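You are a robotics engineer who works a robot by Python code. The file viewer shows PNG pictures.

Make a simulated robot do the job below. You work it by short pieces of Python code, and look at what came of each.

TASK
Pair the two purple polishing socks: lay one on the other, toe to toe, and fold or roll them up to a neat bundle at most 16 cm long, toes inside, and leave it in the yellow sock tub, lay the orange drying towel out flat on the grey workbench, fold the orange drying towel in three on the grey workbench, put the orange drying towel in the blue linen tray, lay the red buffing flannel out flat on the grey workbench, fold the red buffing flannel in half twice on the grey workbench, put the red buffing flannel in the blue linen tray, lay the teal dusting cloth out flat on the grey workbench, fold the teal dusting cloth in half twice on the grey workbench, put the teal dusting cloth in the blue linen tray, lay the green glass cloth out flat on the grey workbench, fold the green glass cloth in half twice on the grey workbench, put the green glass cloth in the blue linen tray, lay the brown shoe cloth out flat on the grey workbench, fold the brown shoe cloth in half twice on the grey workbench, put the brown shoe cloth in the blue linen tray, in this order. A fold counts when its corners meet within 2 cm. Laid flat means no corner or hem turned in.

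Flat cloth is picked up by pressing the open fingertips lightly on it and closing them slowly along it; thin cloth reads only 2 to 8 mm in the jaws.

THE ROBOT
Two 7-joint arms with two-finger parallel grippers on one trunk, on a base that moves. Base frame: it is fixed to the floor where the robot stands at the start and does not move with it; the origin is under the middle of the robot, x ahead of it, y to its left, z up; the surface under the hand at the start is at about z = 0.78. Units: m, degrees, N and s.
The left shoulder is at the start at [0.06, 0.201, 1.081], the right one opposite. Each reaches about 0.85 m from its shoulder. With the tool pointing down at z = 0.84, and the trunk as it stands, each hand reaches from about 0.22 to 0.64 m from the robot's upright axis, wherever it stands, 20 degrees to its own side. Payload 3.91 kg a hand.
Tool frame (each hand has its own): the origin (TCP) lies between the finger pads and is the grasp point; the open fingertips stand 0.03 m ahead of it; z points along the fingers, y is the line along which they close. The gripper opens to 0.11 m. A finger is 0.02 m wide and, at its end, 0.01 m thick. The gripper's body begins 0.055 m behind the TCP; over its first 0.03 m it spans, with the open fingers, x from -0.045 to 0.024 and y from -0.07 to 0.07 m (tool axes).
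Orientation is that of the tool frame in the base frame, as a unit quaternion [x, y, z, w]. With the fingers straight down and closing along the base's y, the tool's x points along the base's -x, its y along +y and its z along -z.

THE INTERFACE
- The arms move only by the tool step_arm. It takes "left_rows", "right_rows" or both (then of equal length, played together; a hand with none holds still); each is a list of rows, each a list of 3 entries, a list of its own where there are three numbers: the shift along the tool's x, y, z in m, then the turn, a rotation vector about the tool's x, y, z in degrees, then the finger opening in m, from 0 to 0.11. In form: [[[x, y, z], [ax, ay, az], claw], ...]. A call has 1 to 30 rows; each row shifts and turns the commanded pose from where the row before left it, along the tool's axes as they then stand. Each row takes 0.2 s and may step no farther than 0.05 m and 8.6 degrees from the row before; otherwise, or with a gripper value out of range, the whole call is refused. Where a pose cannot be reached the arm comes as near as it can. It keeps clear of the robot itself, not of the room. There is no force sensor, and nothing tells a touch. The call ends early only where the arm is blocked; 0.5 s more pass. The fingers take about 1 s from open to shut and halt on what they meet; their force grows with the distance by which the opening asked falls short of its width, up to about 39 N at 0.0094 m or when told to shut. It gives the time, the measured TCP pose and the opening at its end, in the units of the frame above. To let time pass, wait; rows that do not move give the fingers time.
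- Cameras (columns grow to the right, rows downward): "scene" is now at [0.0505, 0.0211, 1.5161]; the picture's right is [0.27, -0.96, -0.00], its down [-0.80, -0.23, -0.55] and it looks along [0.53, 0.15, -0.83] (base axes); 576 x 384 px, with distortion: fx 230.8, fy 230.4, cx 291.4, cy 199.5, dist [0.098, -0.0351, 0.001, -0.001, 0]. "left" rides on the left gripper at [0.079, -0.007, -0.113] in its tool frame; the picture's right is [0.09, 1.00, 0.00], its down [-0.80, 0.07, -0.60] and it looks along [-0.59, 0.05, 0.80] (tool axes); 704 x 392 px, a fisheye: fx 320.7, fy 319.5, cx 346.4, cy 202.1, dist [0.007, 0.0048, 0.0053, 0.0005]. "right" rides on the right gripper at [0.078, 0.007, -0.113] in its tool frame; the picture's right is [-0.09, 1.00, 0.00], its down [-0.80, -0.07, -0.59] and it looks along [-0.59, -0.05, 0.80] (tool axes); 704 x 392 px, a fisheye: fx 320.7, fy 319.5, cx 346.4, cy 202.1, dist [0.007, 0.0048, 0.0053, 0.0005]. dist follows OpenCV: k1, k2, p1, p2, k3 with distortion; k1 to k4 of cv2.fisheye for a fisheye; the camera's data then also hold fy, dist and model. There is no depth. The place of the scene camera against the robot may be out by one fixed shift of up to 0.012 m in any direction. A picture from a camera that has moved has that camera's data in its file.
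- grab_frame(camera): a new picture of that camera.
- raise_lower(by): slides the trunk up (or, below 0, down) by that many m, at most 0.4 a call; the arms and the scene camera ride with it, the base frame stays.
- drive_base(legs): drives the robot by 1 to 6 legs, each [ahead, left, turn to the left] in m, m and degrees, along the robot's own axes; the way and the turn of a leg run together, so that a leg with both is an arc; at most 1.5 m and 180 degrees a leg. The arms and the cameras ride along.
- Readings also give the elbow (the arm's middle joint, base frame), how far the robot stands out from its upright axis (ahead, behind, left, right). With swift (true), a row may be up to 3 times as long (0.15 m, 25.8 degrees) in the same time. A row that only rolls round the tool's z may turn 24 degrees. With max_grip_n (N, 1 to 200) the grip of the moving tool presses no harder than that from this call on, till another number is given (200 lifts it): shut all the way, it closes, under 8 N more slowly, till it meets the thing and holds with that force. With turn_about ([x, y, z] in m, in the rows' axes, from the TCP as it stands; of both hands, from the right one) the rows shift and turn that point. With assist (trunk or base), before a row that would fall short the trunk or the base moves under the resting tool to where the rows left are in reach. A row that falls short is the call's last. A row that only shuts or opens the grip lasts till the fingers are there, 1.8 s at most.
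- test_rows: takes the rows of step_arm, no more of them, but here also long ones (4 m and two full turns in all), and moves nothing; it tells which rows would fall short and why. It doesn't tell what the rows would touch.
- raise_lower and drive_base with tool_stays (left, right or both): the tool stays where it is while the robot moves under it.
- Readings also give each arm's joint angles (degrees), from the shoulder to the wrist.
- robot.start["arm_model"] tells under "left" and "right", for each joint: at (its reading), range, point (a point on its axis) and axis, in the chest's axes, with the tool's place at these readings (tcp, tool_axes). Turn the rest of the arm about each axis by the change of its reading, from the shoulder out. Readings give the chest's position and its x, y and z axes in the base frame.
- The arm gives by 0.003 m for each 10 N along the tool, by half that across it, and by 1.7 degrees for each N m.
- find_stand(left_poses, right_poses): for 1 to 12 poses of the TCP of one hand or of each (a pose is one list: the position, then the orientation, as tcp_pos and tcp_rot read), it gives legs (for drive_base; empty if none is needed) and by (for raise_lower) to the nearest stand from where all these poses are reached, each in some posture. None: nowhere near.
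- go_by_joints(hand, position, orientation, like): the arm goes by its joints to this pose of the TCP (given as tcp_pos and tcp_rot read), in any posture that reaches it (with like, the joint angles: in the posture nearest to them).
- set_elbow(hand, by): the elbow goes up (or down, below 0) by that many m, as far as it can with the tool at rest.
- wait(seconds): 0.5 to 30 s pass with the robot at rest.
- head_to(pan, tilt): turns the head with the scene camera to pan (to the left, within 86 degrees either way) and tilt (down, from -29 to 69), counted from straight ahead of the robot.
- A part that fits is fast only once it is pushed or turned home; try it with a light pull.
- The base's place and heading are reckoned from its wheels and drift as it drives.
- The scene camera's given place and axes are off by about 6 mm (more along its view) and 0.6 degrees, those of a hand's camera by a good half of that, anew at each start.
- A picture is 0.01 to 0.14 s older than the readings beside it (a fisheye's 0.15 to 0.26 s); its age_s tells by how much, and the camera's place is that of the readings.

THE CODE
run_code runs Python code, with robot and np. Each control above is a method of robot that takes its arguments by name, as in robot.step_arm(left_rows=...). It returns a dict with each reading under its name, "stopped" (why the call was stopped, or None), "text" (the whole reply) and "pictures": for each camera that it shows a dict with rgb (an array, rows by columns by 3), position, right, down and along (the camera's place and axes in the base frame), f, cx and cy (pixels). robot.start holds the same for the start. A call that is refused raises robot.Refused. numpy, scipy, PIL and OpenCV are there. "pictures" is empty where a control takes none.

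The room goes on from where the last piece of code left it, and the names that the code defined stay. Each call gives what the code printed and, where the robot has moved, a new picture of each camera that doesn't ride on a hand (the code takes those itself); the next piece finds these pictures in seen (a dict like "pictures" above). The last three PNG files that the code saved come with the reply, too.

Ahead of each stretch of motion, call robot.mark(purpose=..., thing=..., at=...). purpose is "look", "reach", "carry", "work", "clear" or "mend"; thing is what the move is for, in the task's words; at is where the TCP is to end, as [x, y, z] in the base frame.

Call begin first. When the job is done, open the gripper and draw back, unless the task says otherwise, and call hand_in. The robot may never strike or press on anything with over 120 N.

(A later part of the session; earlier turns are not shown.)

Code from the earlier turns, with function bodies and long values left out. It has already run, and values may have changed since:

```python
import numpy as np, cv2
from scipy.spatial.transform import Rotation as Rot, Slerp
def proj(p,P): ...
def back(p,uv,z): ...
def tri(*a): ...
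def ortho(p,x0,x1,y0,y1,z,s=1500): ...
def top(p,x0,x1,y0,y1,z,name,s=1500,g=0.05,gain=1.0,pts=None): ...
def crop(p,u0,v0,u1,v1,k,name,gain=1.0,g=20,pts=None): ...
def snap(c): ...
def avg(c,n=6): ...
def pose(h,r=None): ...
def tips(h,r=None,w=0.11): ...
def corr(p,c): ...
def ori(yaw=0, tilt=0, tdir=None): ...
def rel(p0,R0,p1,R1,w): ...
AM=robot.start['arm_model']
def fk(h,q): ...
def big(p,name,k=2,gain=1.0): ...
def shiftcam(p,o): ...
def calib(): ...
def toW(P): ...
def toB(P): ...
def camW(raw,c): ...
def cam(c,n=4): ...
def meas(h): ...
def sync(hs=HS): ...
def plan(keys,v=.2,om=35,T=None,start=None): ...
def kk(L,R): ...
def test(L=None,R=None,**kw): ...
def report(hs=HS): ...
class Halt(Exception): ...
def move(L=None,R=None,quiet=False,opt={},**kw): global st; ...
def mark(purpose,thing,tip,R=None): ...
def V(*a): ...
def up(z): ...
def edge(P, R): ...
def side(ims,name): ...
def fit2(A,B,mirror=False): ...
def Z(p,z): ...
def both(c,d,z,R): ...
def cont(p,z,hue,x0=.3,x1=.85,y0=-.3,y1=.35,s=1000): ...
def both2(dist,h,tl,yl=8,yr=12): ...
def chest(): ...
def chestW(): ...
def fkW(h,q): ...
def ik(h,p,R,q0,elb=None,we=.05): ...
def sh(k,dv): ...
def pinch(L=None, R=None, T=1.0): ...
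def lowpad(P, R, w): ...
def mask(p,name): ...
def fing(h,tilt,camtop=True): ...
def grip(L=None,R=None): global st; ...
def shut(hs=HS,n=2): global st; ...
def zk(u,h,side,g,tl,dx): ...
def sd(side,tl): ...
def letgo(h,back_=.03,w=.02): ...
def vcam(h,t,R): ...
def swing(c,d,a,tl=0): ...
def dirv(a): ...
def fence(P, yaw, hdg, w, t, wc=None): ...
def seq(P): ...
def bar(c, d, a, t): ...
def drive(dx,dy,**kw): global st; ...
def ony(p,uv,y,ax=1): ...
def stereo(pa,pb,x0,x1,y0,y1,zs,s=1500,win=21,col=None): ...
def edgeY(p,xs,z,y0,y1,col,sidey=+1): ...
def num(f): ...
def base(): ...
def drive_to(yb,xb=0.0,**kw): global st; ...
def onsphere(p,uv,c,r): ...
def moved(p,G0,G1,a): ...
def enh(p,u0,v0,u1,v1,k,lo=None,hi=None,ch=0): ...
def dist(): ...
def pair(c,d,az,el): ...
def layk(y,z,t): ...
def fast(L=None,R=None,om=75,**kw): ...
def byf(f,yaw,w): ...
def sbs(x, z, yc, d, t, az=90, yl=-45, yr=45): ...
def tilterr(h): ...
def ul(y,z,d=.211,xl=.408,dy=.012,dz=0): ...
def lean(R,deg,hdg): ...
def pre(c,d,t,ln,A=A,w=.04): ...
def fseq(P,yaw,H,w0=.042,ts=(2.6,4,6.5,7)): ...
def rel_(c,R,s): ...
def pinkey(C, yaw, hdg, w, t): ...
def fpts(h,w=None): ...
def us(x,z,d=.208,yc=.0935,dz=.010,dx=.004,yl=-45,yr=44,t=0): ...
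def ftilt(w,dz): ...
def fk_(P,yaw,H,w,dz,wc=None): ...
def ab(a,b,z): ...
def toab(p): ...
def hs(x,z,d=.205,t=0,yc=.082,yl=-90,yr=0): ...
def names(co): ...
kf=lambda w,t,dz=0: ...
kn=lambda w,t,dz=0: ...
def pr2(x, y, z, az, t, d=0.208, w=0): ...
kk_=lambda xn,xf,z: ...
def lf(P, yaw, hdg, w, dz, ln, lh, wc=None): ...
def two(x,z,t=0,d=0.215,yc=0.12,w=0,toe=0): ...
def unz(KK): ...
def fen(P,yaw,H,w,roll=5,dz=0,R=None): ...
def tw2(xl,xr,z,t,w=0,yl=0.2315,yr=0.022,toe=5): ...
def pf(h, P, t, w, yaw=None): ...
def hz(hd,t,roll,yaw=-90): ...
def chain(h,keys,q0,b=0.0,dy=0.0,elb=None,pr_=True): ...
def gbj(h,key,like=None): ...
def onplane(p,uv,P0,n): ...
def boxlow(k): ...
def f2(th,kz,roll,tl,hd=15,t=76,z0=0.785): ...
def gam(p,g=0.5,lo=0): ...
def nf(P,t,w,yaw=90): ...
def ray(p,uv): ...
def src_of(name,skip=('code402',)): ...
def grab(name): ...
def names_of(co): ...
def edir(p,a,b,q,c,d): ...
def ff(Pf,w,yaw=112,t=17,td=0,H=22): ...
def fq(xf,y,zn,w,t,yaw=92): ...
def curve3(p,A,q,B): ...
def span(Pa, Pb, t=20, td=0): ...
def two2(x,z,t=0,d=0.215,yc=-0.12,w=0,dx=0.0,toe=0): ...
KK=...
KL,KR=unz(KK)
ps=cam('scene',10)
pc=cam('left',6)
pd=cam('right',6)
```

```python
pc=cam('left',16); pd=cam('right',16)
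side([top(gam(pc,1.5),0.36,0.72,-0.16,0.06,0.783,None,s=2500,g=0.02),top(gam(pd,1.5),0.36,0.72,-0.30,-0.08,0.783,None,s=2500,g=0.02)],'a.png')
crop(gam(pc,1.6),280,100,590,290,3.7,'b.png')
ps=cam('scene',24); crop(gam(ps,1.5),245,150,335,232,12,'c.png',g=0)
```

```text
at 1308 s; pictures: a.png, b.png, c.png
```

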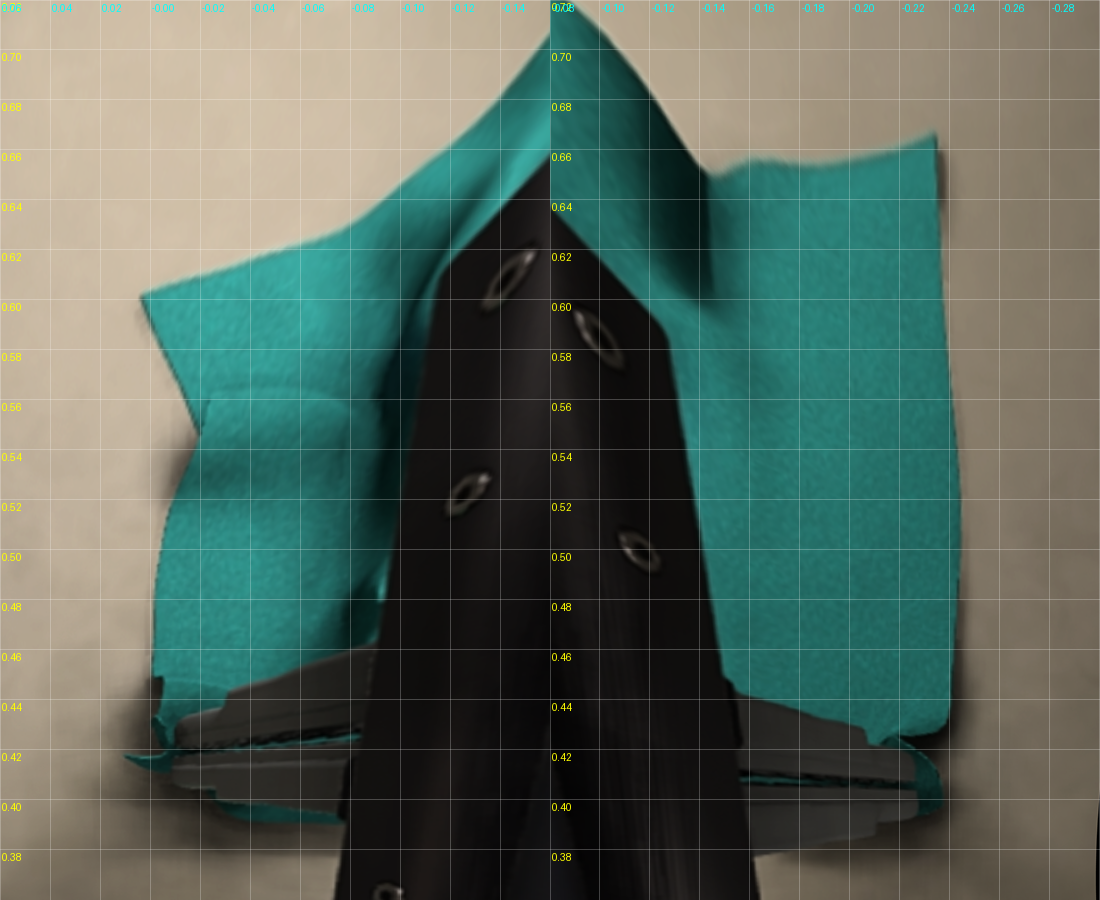

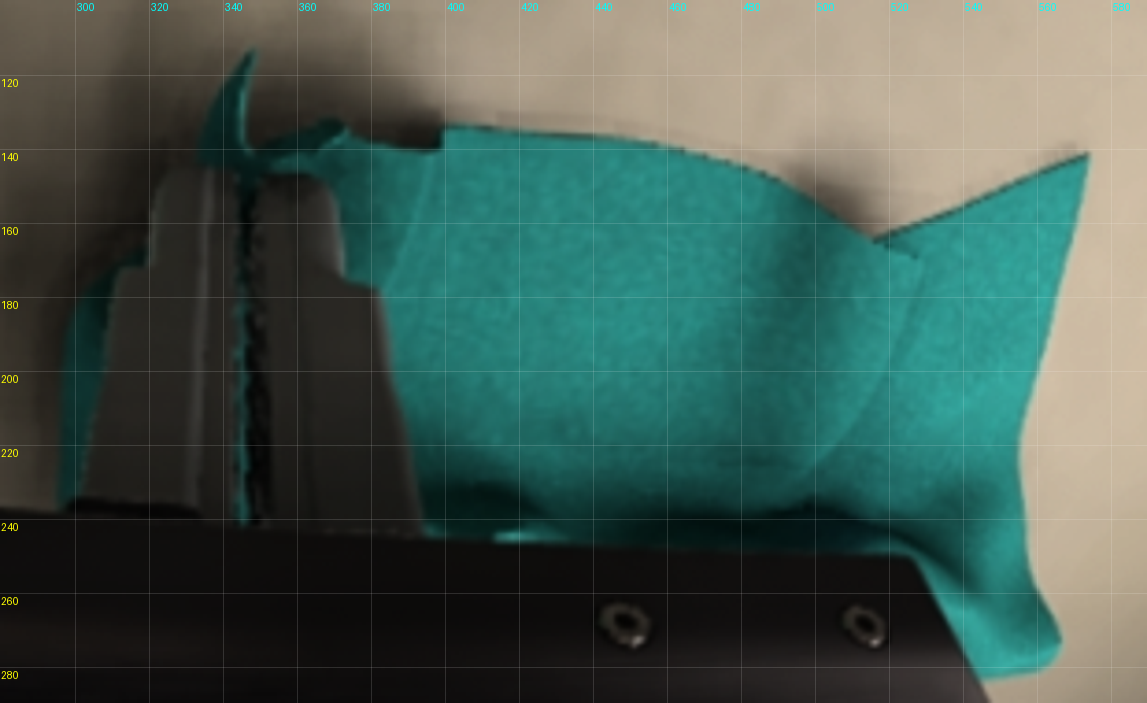

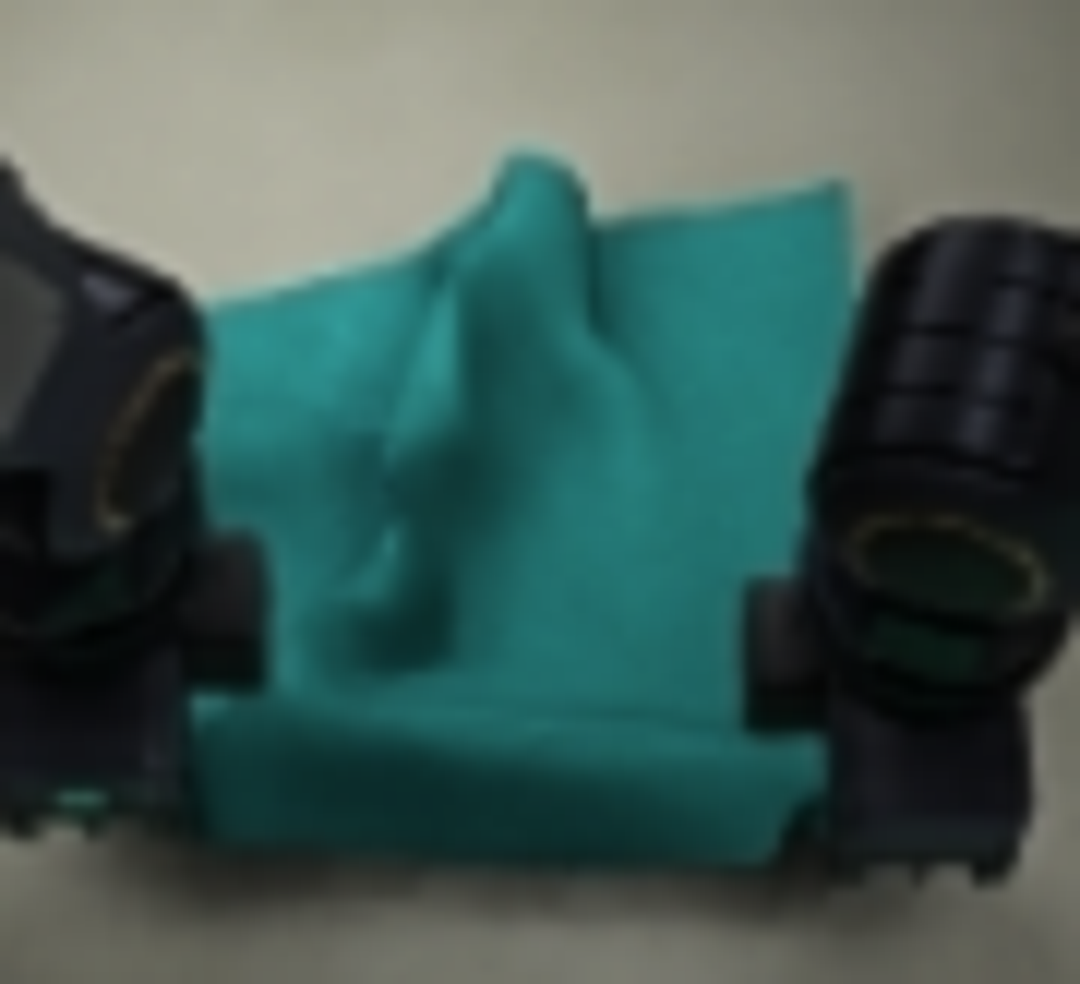

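```python
KL,KR=unz([two2(0.408,0.80,8,0.241,dx=0.014)])
mark('work','teal dusting cloth',KR[-1][0],KR[-1][1])
move(KL,KR,v=0.03)
pc=cam('left',12); pd=cam('right',12)
side([top(gam(pc,1.5),0.36,0.72,-0.16,0.06,0.783,None,s=2500,g=0.02),top(gam(pd,1.5),0.36,0.72,-0.30,-0.08,0.783,None,s=2500,g=0.02)],'a.png')
ps=cam('scene',24); crop(gam(ps,1.5),245,150,335,232,12,'c.png',g=0)
```

```text
t 1308.7 rows 4
left tip [ 0.415  -0.0005  0.8012] err mm [-0.  -1.   1.2] deg 0.4 w 0.0021 q [-20.8, 53.8, -17.1, 99.4, -17.4, 24.2, -65.1] elb [0.22 0.06 1.3 ]
right tip [ 0.4009 -0.2359  0.8009] err mm [-0.1  4.6  0.9] deg 0.7 w 0.0012 q [16.5, 58.2, 34.9, 102.6, -78.0, 50.0, -22.6] elb [ 0.25 -0.46  1.22]
at 1309 s; pictures: scene, a.png, c.png
```

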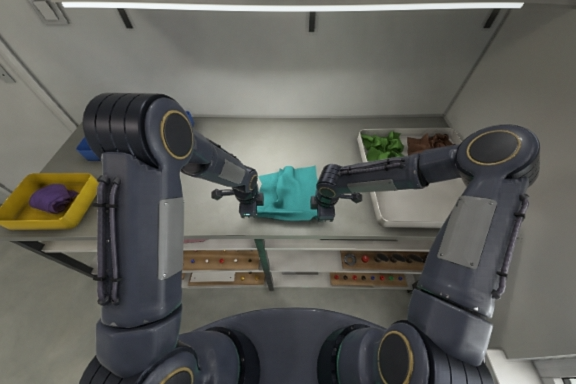

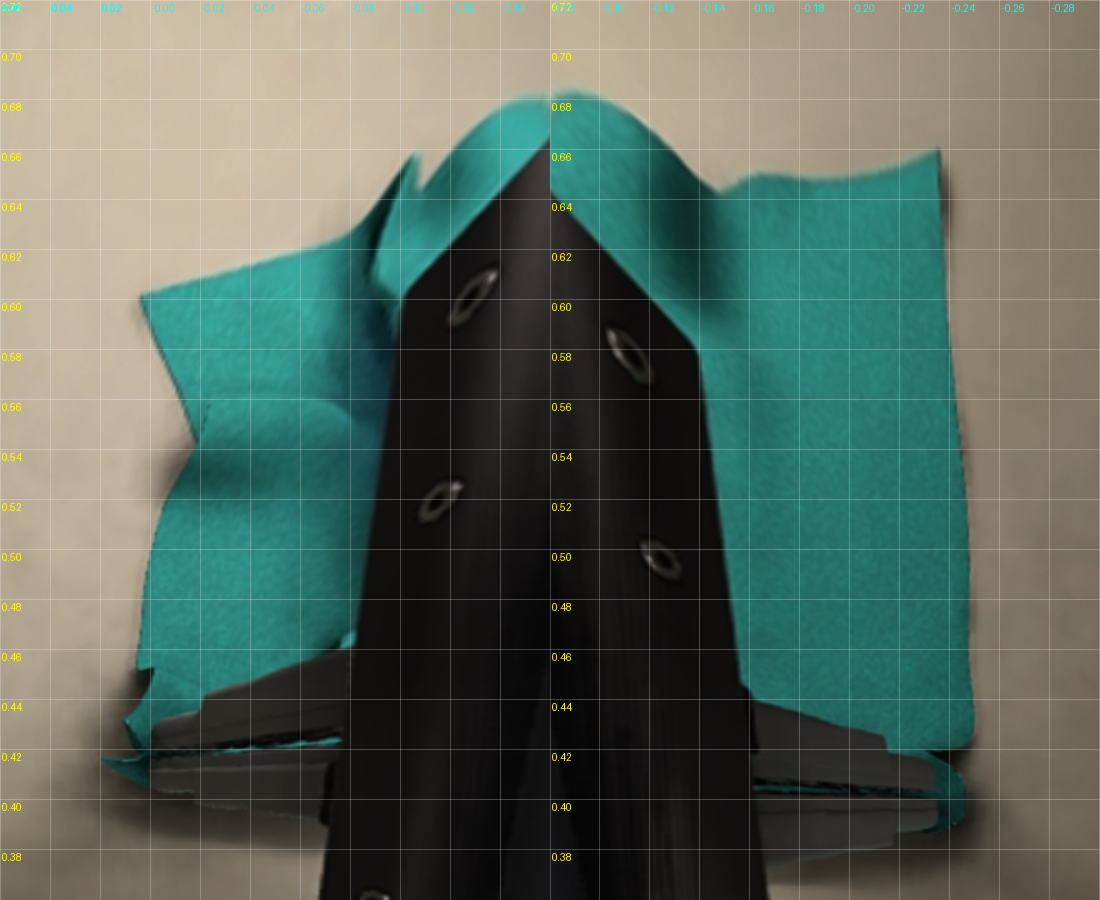

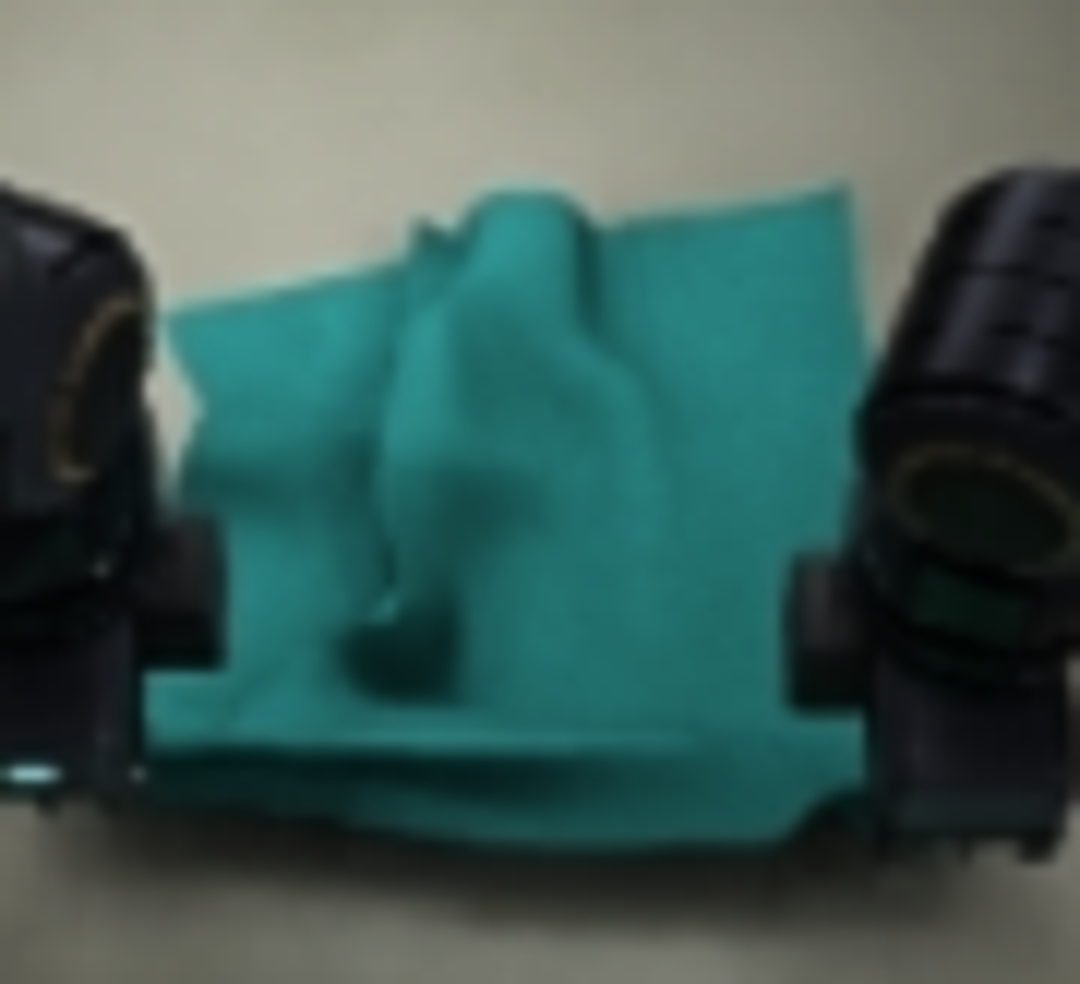

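```python
PLf=V(0.413,-0.005,0.7785); PRf=V(0.399,-0.232,0.783)
KL=[pf('l',PLf+V(0,0,0.008),2,0),pf('l',PLf,0,0)]; KR=[pf('r',PRf+V(0,0,0.006),2,0),pf('r',PRf,0,0)]
K2_=[pf('l',PLf,0,0.02),pf('l',PLf,0,0.05)]
K3=[pf('l',PLf+V(0,0,0.025),0,0.05),(V(0.48,0.0,0.85),ori(-90,4,0),0.035),(V(0.575,-0.015,0.825),ori(-90,8,0),0.0)]
mark('work','teal dusting cloth',PLf)
if test(KL+K2_+K3,KR,v=0.1):
    move(KL,KR,v=0.04,quiet=True); move(K2_,None,T=[0.6,0.8]); pa=cam('left',4); move(K3,None,v=0.14)
pc=cam('left',12)
top(gam(pc,1.5),0.34,0.72,-0.16,0.06,0.783,'a.png',s=2500,g=0.02)
ps=cam('scene',24); crop(gam(ps,1.5),235,150,335,240,11,'c.png',g=0); big(pa,'b.png',1.2)
```

```text
test 17 every row is in reach
t 1312.2 rows 9
left tip [ 0.3885 -0.0035  0.7811] err mm [0.5 1.5 2.6] deg 0.3 w 0.0498 q [-17.9, 56.5, -13.9, 97.1, -15.8, 31.2, -66.6] elb [0.23 0.06 1.28]
t 1314.7 rows 10
left tip [ 0.5745 -0.0139  0.8273] err mm [-0.5  1.1  2.3] deg 0.3 w 0.0001 q [-12.3, 69.3, -9.4, 54.0, -15.2, 52.8, -73.5] elb [0.28 0.06 1.22]
at 1315 s; pictures: scene, a.png, c.png, b.png
```

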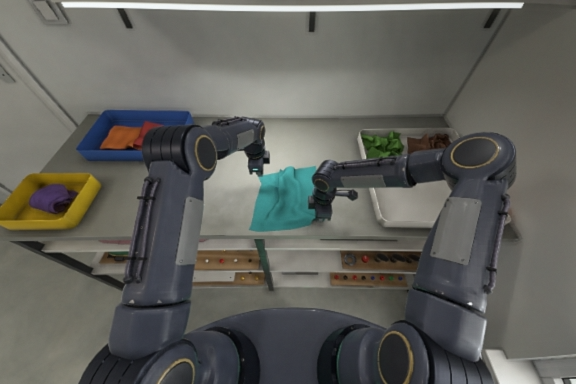

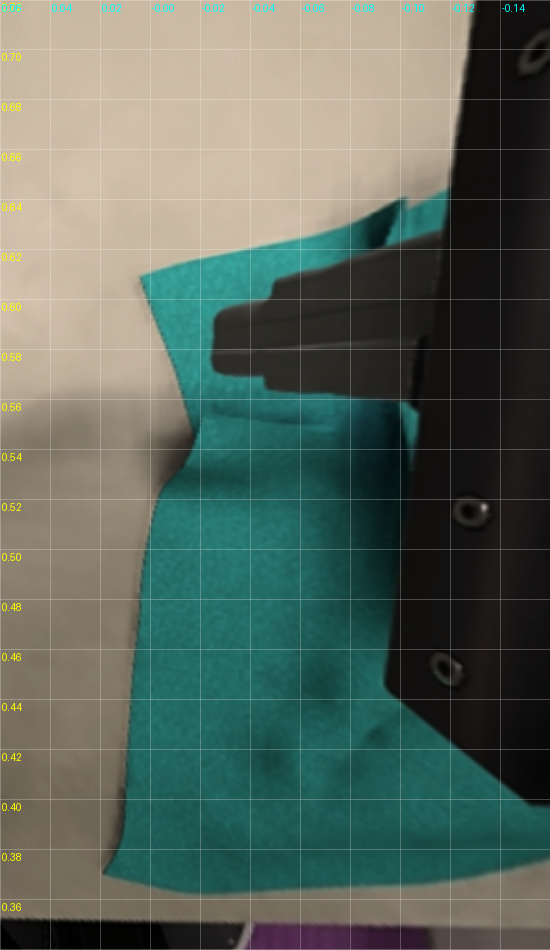

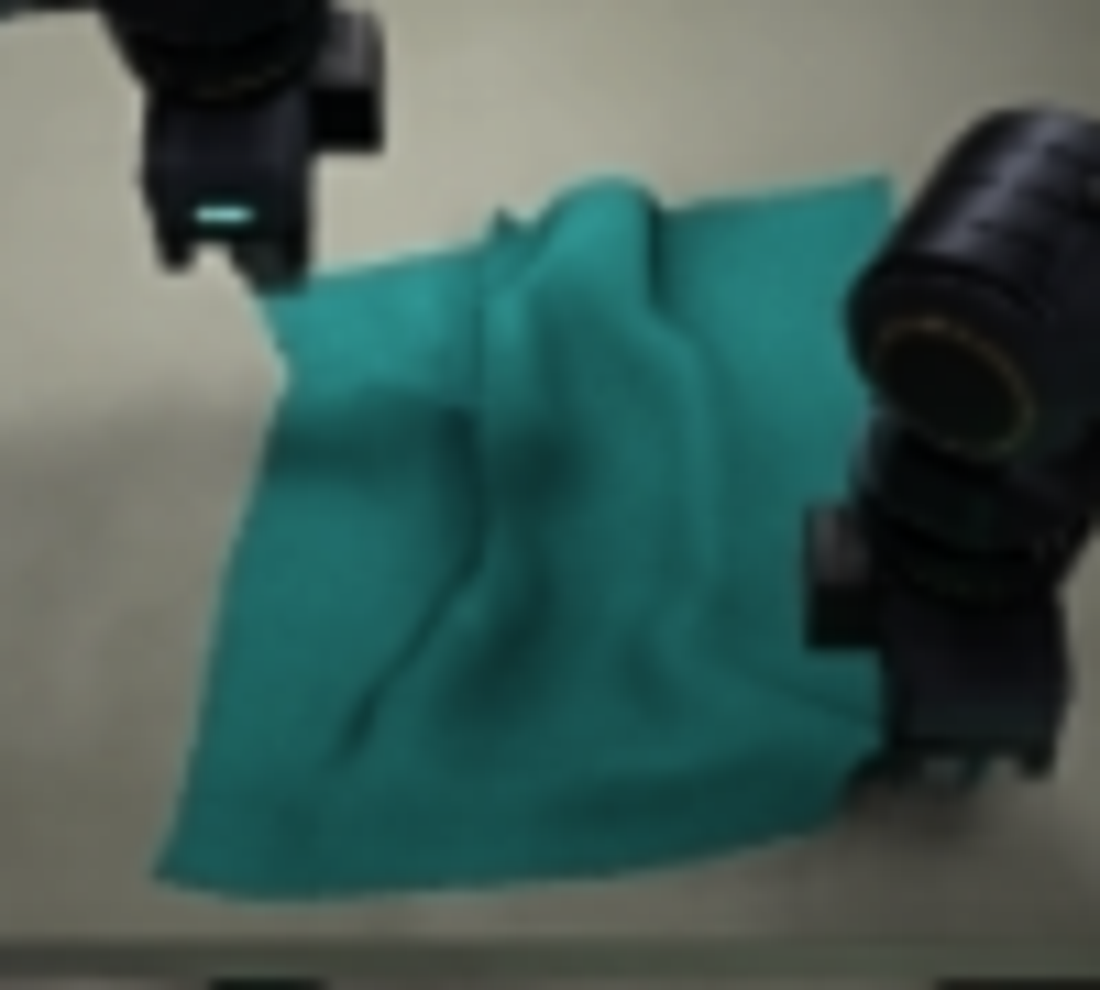

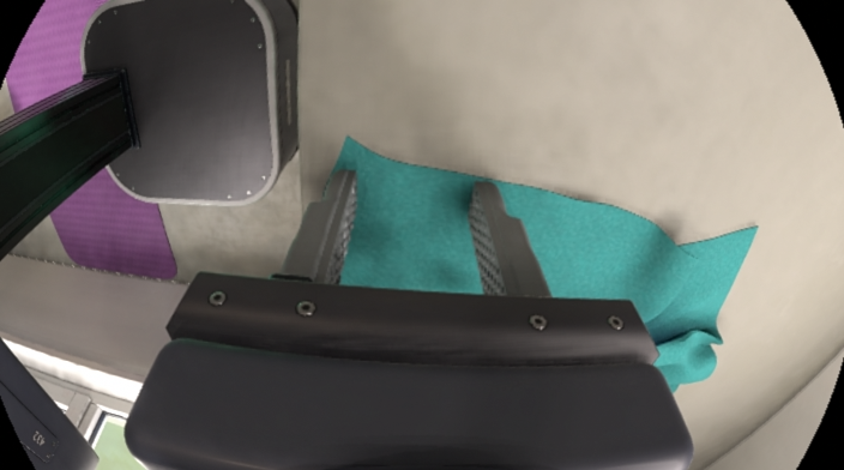

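```python
R_=ori(-90,5,0)
K=[(V(0.594,-0.017,0.795),R_,0),(V(0.595,-0.017,0.7792),R_,0)]
K2_=[(V(0.615,-0.002,0.7792),R_,0),(V(0.638,0.015,0.7792),R_,0)]
mark('work','teal dusting cloth',K2_[-1][0],R_)
if test(K+K2_,None,v=0.06): move(K,None,v=0.06,quiet=True); move(K2_,None,v=0.05)
pc=cam('left',12)
top(gam(pc,1.5),0.34,0.72,-0.16,0.08,0.783,'a.png',s=2500,g=0.02)
ps=cam('scene',24); crop(gam(ps,1.5),235,150,335,240,11,'c.png',g=0)
```

```text
test 10 left hand would fall short: row 10 (row 10: joint 4 at its end (1 is at the shoulder); short by 0.004 m and 0.0 degrees; the last pose is in reach with the trunk moved by -0.05 m; with assist the robot looks for a place from which the rows are in reach)
at 1315 s; pictures: scene, a.png, c.png
```

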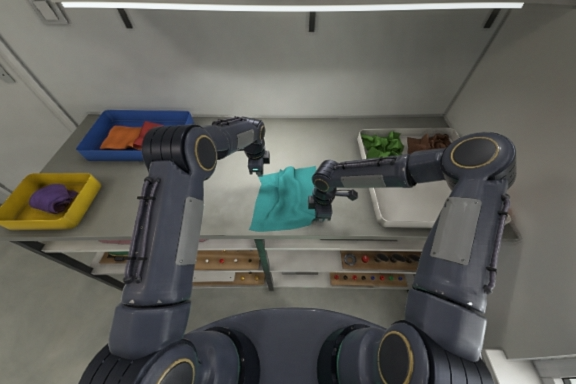

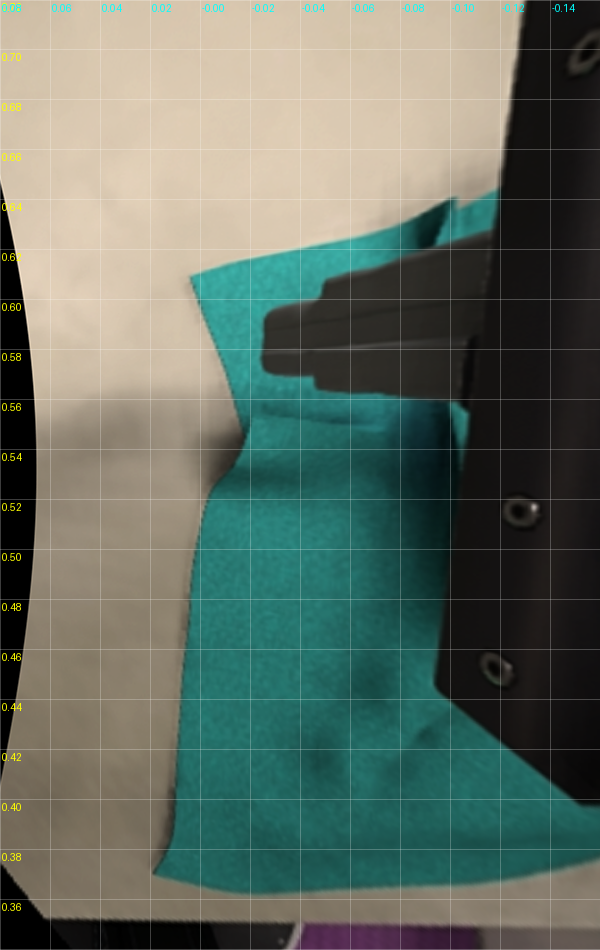

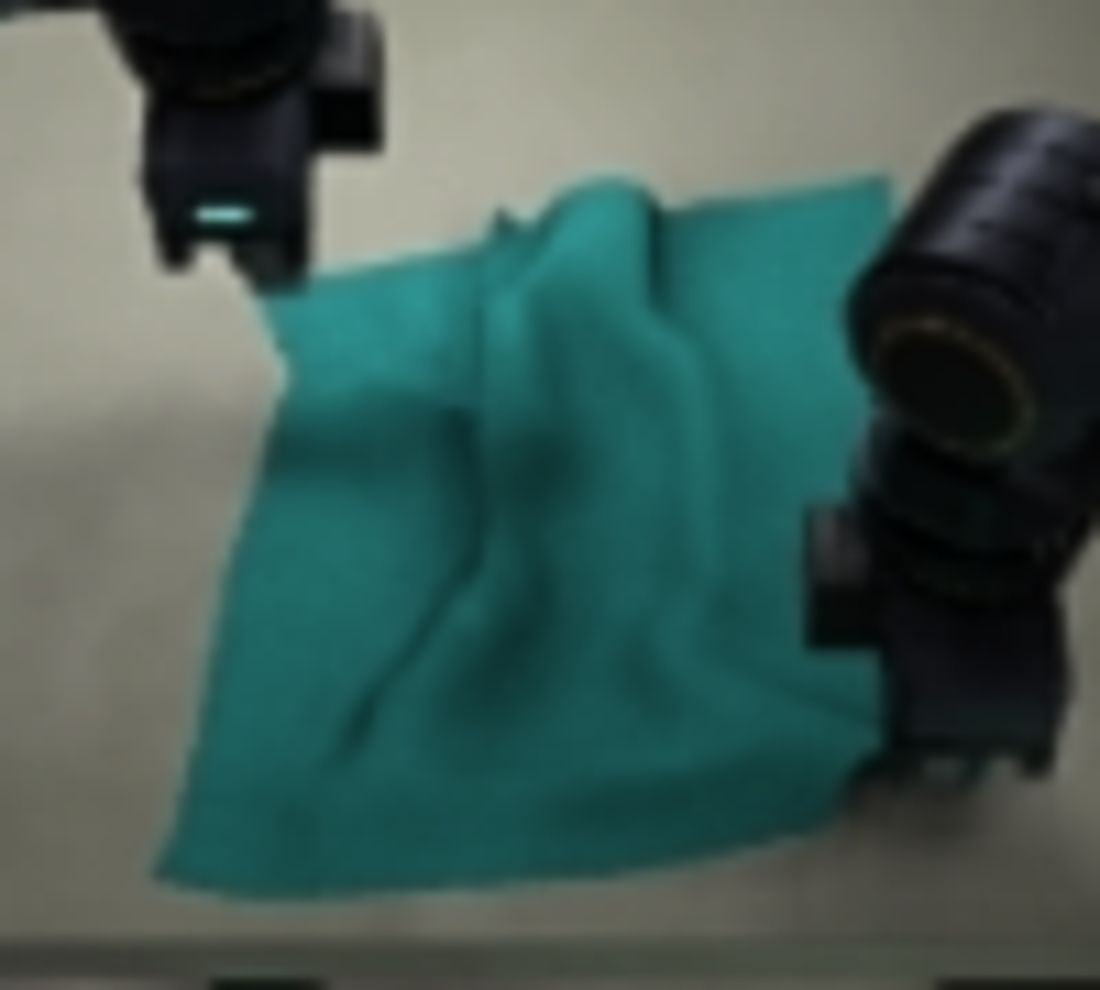

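```python
R_=ori(-90,14,0)
K=[(V(0.598,-0.017,0.795),R_,0),(V(0.599,-0.017,0.7805),R_,0)]
K2_=[(V(0.619,-0.002,0.7805),R_,0),(V(0.642,0.015,0.7805),R_,0)]
mark('work','teal dusting cloth',K2_[-1][0],R_)
if test(K+K2_,None,v=0.06): move(K,None,v=0.06,quiet=True); move(K2_,None,v=0.05)
pc=cam('left',12)
top(gam(pc,1.5),0.34,0.72,-0.16,0.08,0.783,'a.png',s=2500,g=0.02)
ps=cam('scene',24); crop(gam(ps,1.5),235,150,335,240,11,'c.png',g=0)
```

```text
test 11 every row is in reach
t 1317.9 rows 7
left tip [0.6424 0.0177 0.7827] err mm [0.4 2.7 2.2] deg 0.3 w 0.0001 q [-5.7, 81.7, -8.1, 33.8, -15.9, 52.7, -79.0] elb [0.3  0.07 1.13]
at 1318 s; pictures: scene, a.png, c.png
```

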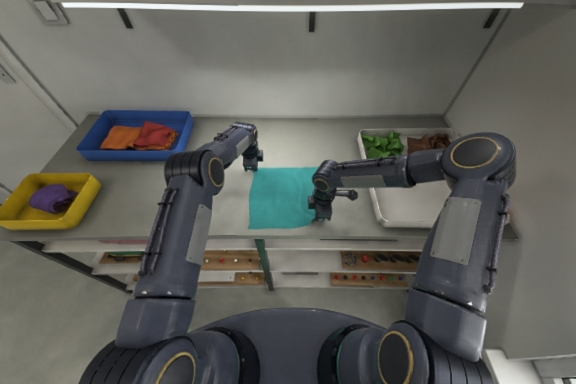

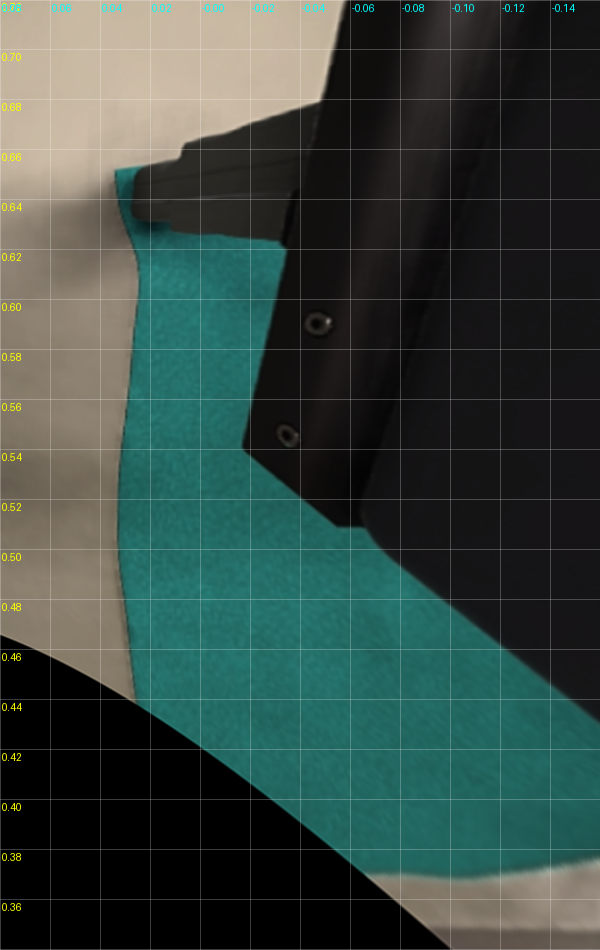

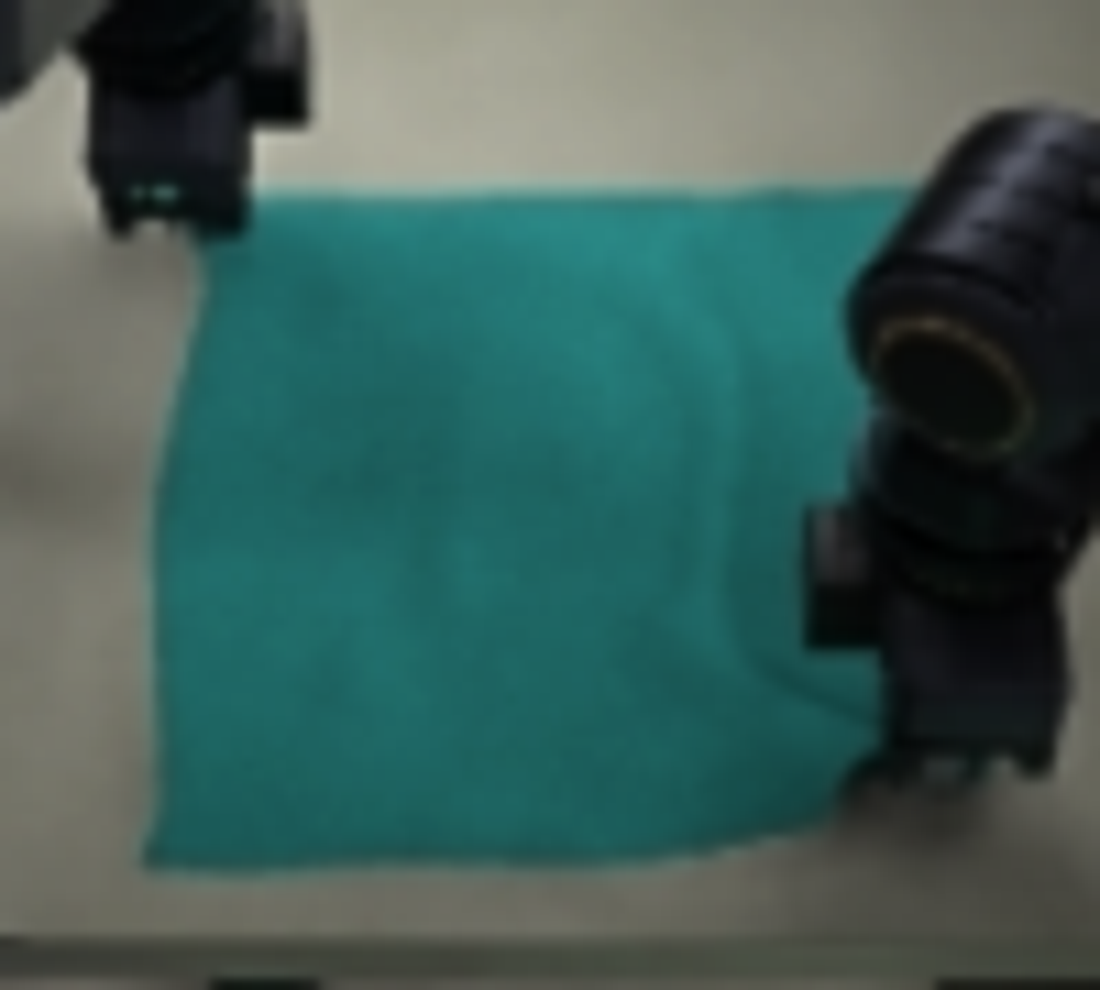

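```python
PRf=V(0.400,-0.237,0.7785)
KR=[pf('r',PRf,0,0),pf('r',PRf,0,0.015),pf('r',PRf+V(0,-0.002,0),0,0.04)]
mark('work','teal dusting cloth',PRf)
move(None,KR,T=[0.4,0.6,0.8])
KR2=[pf('r',PRf+V(0,0,0.02),0,0.04),pf('r',V(0.40,-0.245,0.84),15,0.05)]
KL2=[(V(0.64,0.015,0.805),R_,0),(V(0.56,0.03,0.86),ori(-90,18,0),0.03)]
mark('clear','teal dusting cloth',KR2[-1][0],KR2[-1][1])
if test(KL2,KR2,v=0.12): move(KL2,KR2,v=0.12)
pc=cam('left',12); pd=cam('right',12)
side([top(gam(pc,1.5),0.33,0.70,-0.14,0.08,0.78,None,s=2500,g=0.02),top(gam(pd,1.5),0.33,0.70,-0.30,-0.08,0.78,None,s=2500,g=0.02)],'a.png')
ps=cam('scene',24); top(gam(ps,1.5),0.32,0.70,-0.32,0.08,0.78,'c.png',s=2500,g=0.05)
```

```text
t 1320.3 rows 11
right tip [ 0.3813 -0.2379  0.7806] err mm [1.3 1.1 2.1] deg 0.7 w 0.0406 q [17.1, 61.6, 34.7, 99.5, -71.5, 53.6, -28.3] elb [ 0.26 -0.46  1.2 ]
test 7 every row is in reach
t 1322.6 rows 7
left tip [0.5575 0.0329 0.8613] err mm [-2.5  2.9  1.3] deg 0.1 w 0.03 q [-13.3, 56.4, -13.8, 74.5, -17.3, 34.6, -73.3] elb [0.24 0.08 1.28]
right tip [ 0.3742 -0.2432  0.8344] err mm [-1.7  1.8  0.9] deg 0.2 w 0.0502 q [15.8, 49.5, 34.2, 114.7, -86.7, 45.9, -9.7] elb [ 0.22 -0.47  1.26]
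at 1323 s; pictures: scene, a.png, c.png
```

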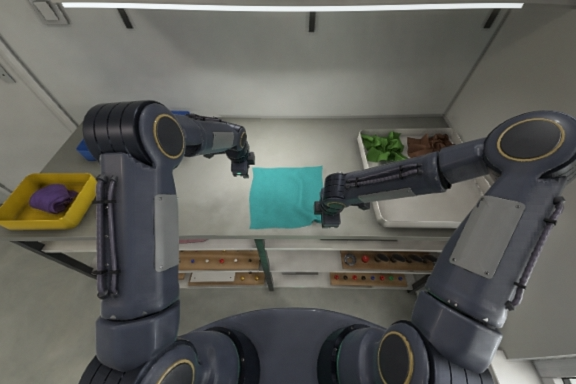

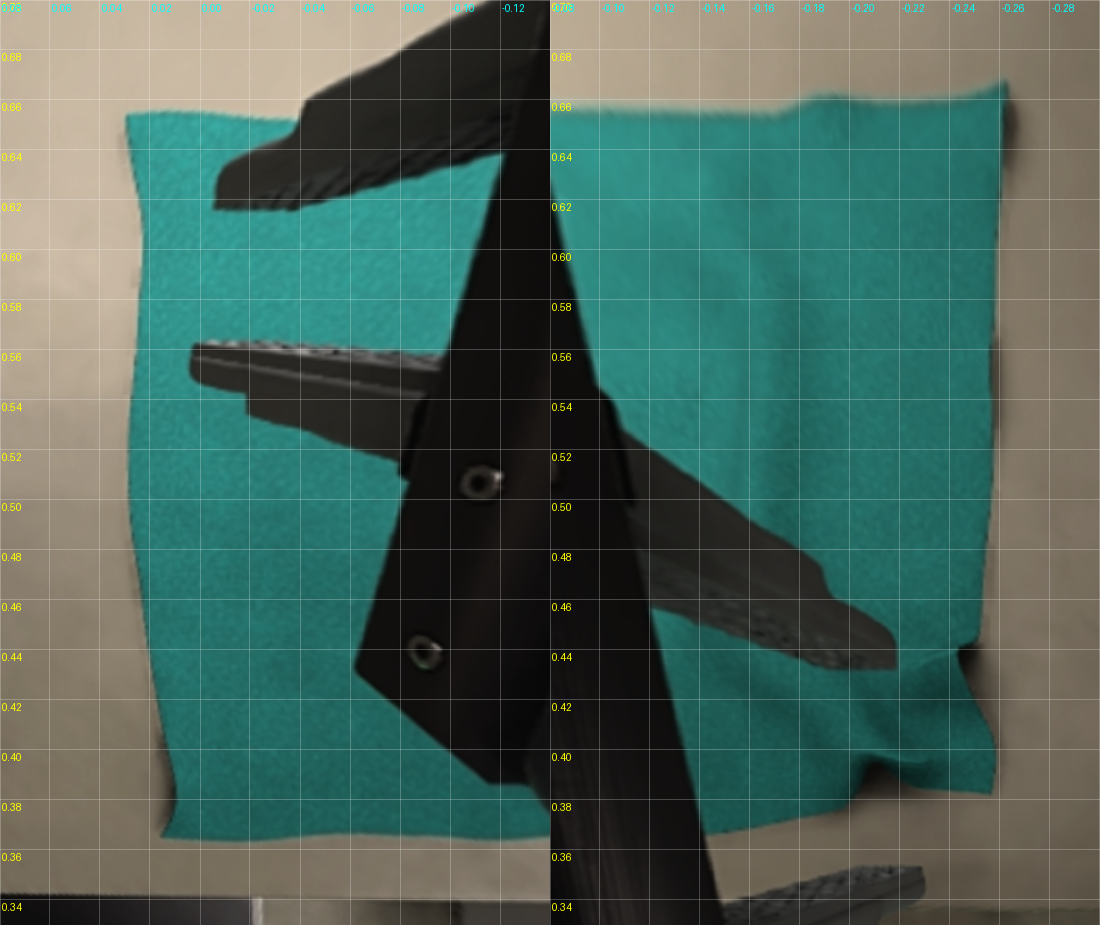

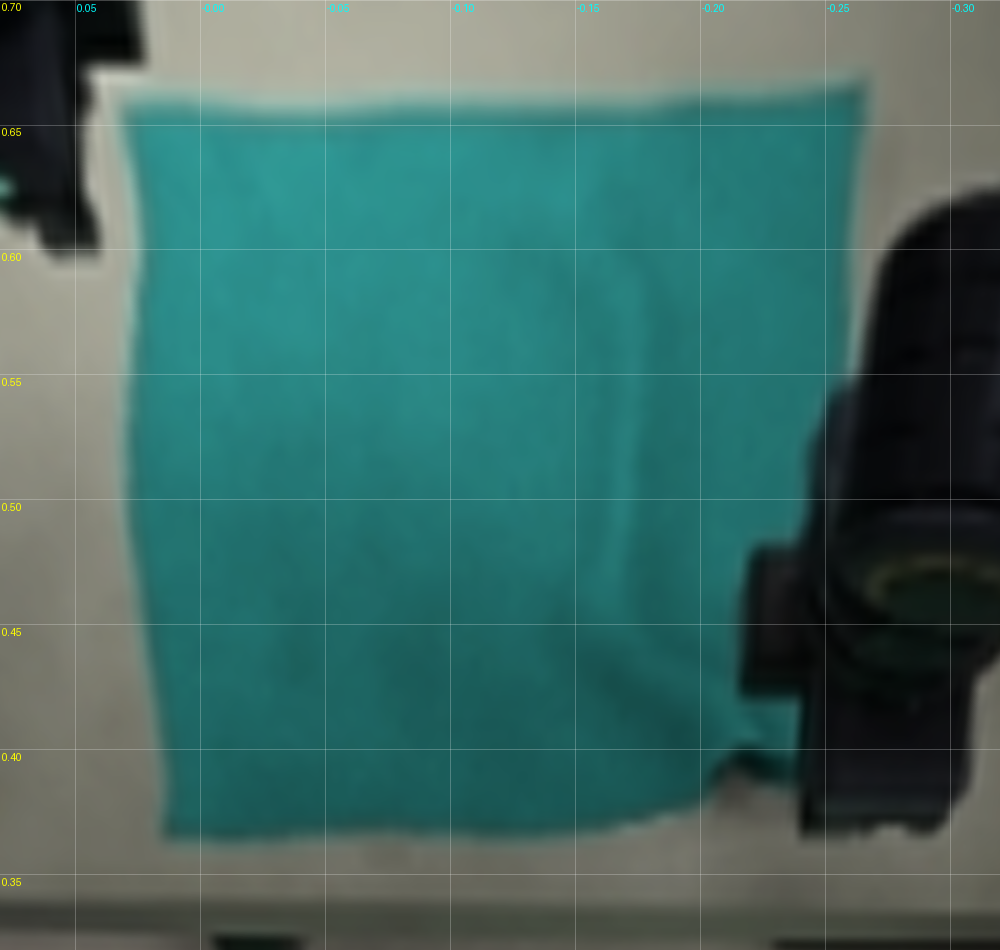

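```python
print(np.round(AM['left']['range']),np.round(AM['right']['range']))
XE=0.3445
def sc(h,x,y,z,t,w,toe=0):
    # key from the upper (far) finger's pad edge, camera outward
    R=ori(-90 if h=='l' else 90,t,0)*Rot.from_rotvec([0,-np.radians(toe),0])
    yv=R.as_matrix()[:,1]; yv=yv if yv[0]>0 else -yv
    return (V(x,y,z)-yv*w/2,R,w)
for t in (30,38,45):
    KL=[sc('l',0.42,0.0,0.83,t-5,0.07),sc('l',0.39,-0.005,0.80,t,0.07),sc('l',0.347,-0.005,0.78,t,0.06),sc('l',0.346,-0.005,0.782,t,0.0)]
    KR=[sc('r',0.40,-0.245,0.83,t-5,0.07),sc('r',0.39,-0.25,0.80,t,0.07),sc('r',0.347,-0.25,0.78,t,0.06),sc('r',0.346,-0.25,0.782,t,0.0)]
    print(t); test(KL,KR)
print(back(pc,(0,0),0.779) if 0 else '', base())
```

```text
[[-129.  129.]
 [ -84.  118.]
 [-147.  147.]
 [   2.  152.]
 [-164.  164.]
 [-115.  115.]
 [-172.  172.]] [[-129.  129.]
 [ -84.  118.]
 [-147.  147.]
 [   2.  152.]
 [-164.  164.]
 [-115.  115.]
 [-172.  172.]]
30
test 9 every row is in reach
38
test 9 every row is in reach
45
test 9 every row is in reach
 (np.float64(-0.09337574548236999), np.float64(-0.12354501266992389), 0.40000000000000036)
at 1323 s; pictures: scene
```

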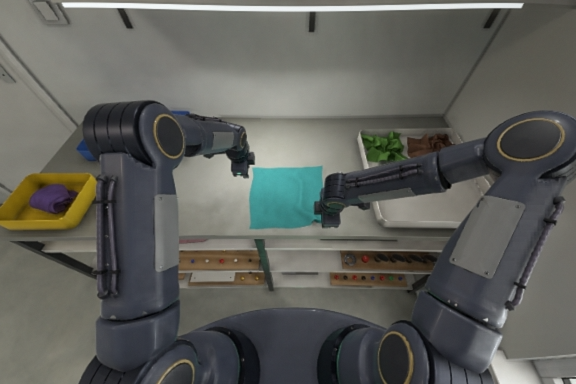

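```python
RLo=ori(-90,10,0); RRo=ori(90,10,0)
KL=[(V(0.43,0.005,0.83),ori(-90,12,0),0.005),(V(0.387,-0.005,0.797),RLo,0),(V(0.386,-0.005,0.780),RLo,0)]
KR=[(V(0.395,-0.245,0.82),ori(90,12,0),0.01),(V(0.399,-0.244,0.797),RRo,0),(V(0.399,-0.244,0.780),RRo,0)]
KL2=[(V(0.383,0.002,0.780),RLo,0)]; KR2=[(V(0.378,-0.258,0.780),RRo,0)]
KL3=[(V(0.383,0.002,0.80),ori(-90,14,0),0.005),sc('l',0.388,0.0,0.825,36,0.06)]; KR3=[(V(0.378,-0.258,0.80),ori(90,14,0),0.005),sc('r',0.386,-0.25,0.825,36,0.06)]
mark('work','teal dusting cloth',KR2[-1][0],RRo)
if test(KL+KL2+KL3,KR+KR2+KR3,v=0.1):
    move(KL,KR,v=0.12,T=[0.9,0.4,0.3]); move(KL2,KR2,v=0.04)
    mark('clear','teal dusting cloth',KR3[-1][0],KR3[-1][1]); move(KL3,KR3,v=0.08)
pc=cam('left',12); pd=cam('right',12)
side([top(gam(pc,1.3),0.32,0.70,-0.14,0.08,0.78,None,s=2500,g=0.02),top(gam(pd,1.3),0.32,0.70,-0.30,-0.08,0.78,None,s=2500,g=0.02)],'a.png')
ps=cam('scene',24); top(gam(ps,1.5),0.32,0.70,-0.32,0.08,0.78,'c.png',s=2500,g=0.05)
side([crop(q,200,40,560,245,1.6,None) for q in (pc,pd)],'b.png')
```

```text
test 18 every row is in reach
t 1325.1 rows 11
left tip [ 0.3853 -0.0037  0.783 ] err mm [-0.7  1.3  3. ] deg 0.4 w 0.0 q [-24.5, 55.3, -20.5, 106.7, -20.1, 14.5, -59.3] elb [0.22 0.04 1.3 ]
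right tip [ 0.3983 -0.2407  0.7831] err mm [-0.7  3.3  3.1] deg 0.6 w 0.0001 q [16.2, 59.3, 31.8, 104.5, -84.2, 46.4, -17.4] elb [ 0.25 -0.46  1.21]
t 1326.5 rows 5
left tip [0.3848 0.0009 0.7821] err mm [ 1.8 -1.1  2.1] deg 0.5 w 0.0 q [-23.9, 54.7, -20.5, 107.5, -20.4, 13.9, -59.8] elb [0.22 0.04 1.3 ]
right tip [ 0.3778 -0.2563  0.7827] err mm [-0.2  1.7  2.7] deg 0.6 w 0.0001 q [18.0, 56.5, 30.8, 109.7, -86.6, 44.1, -14.7] elb [ 0.24 -0.47  1.22]
t 1328.3 rows 6
left tip [0.362  0.0015 0.8081] err mm [-1.7  1.5  0.8] deg 0.4 w 0.0604 q [-49.1, 65.2, -42.6, 129.7, -6.1, -31.2, -55.0] elb [ 0.17 -0.09  1.29]
right tip [ 0.3621 -0.2494  0.8092] err mm [0.3 0.6 1.8] deg 0.3 w 0.0598 q [18.3, 57.4, 30.1, 130.3, -138.3, 57.7, 33.4] elb [ 0.24 -0.47  1.22]
at 1328 s; pictures: scene, a.png, c.png, b.png
```

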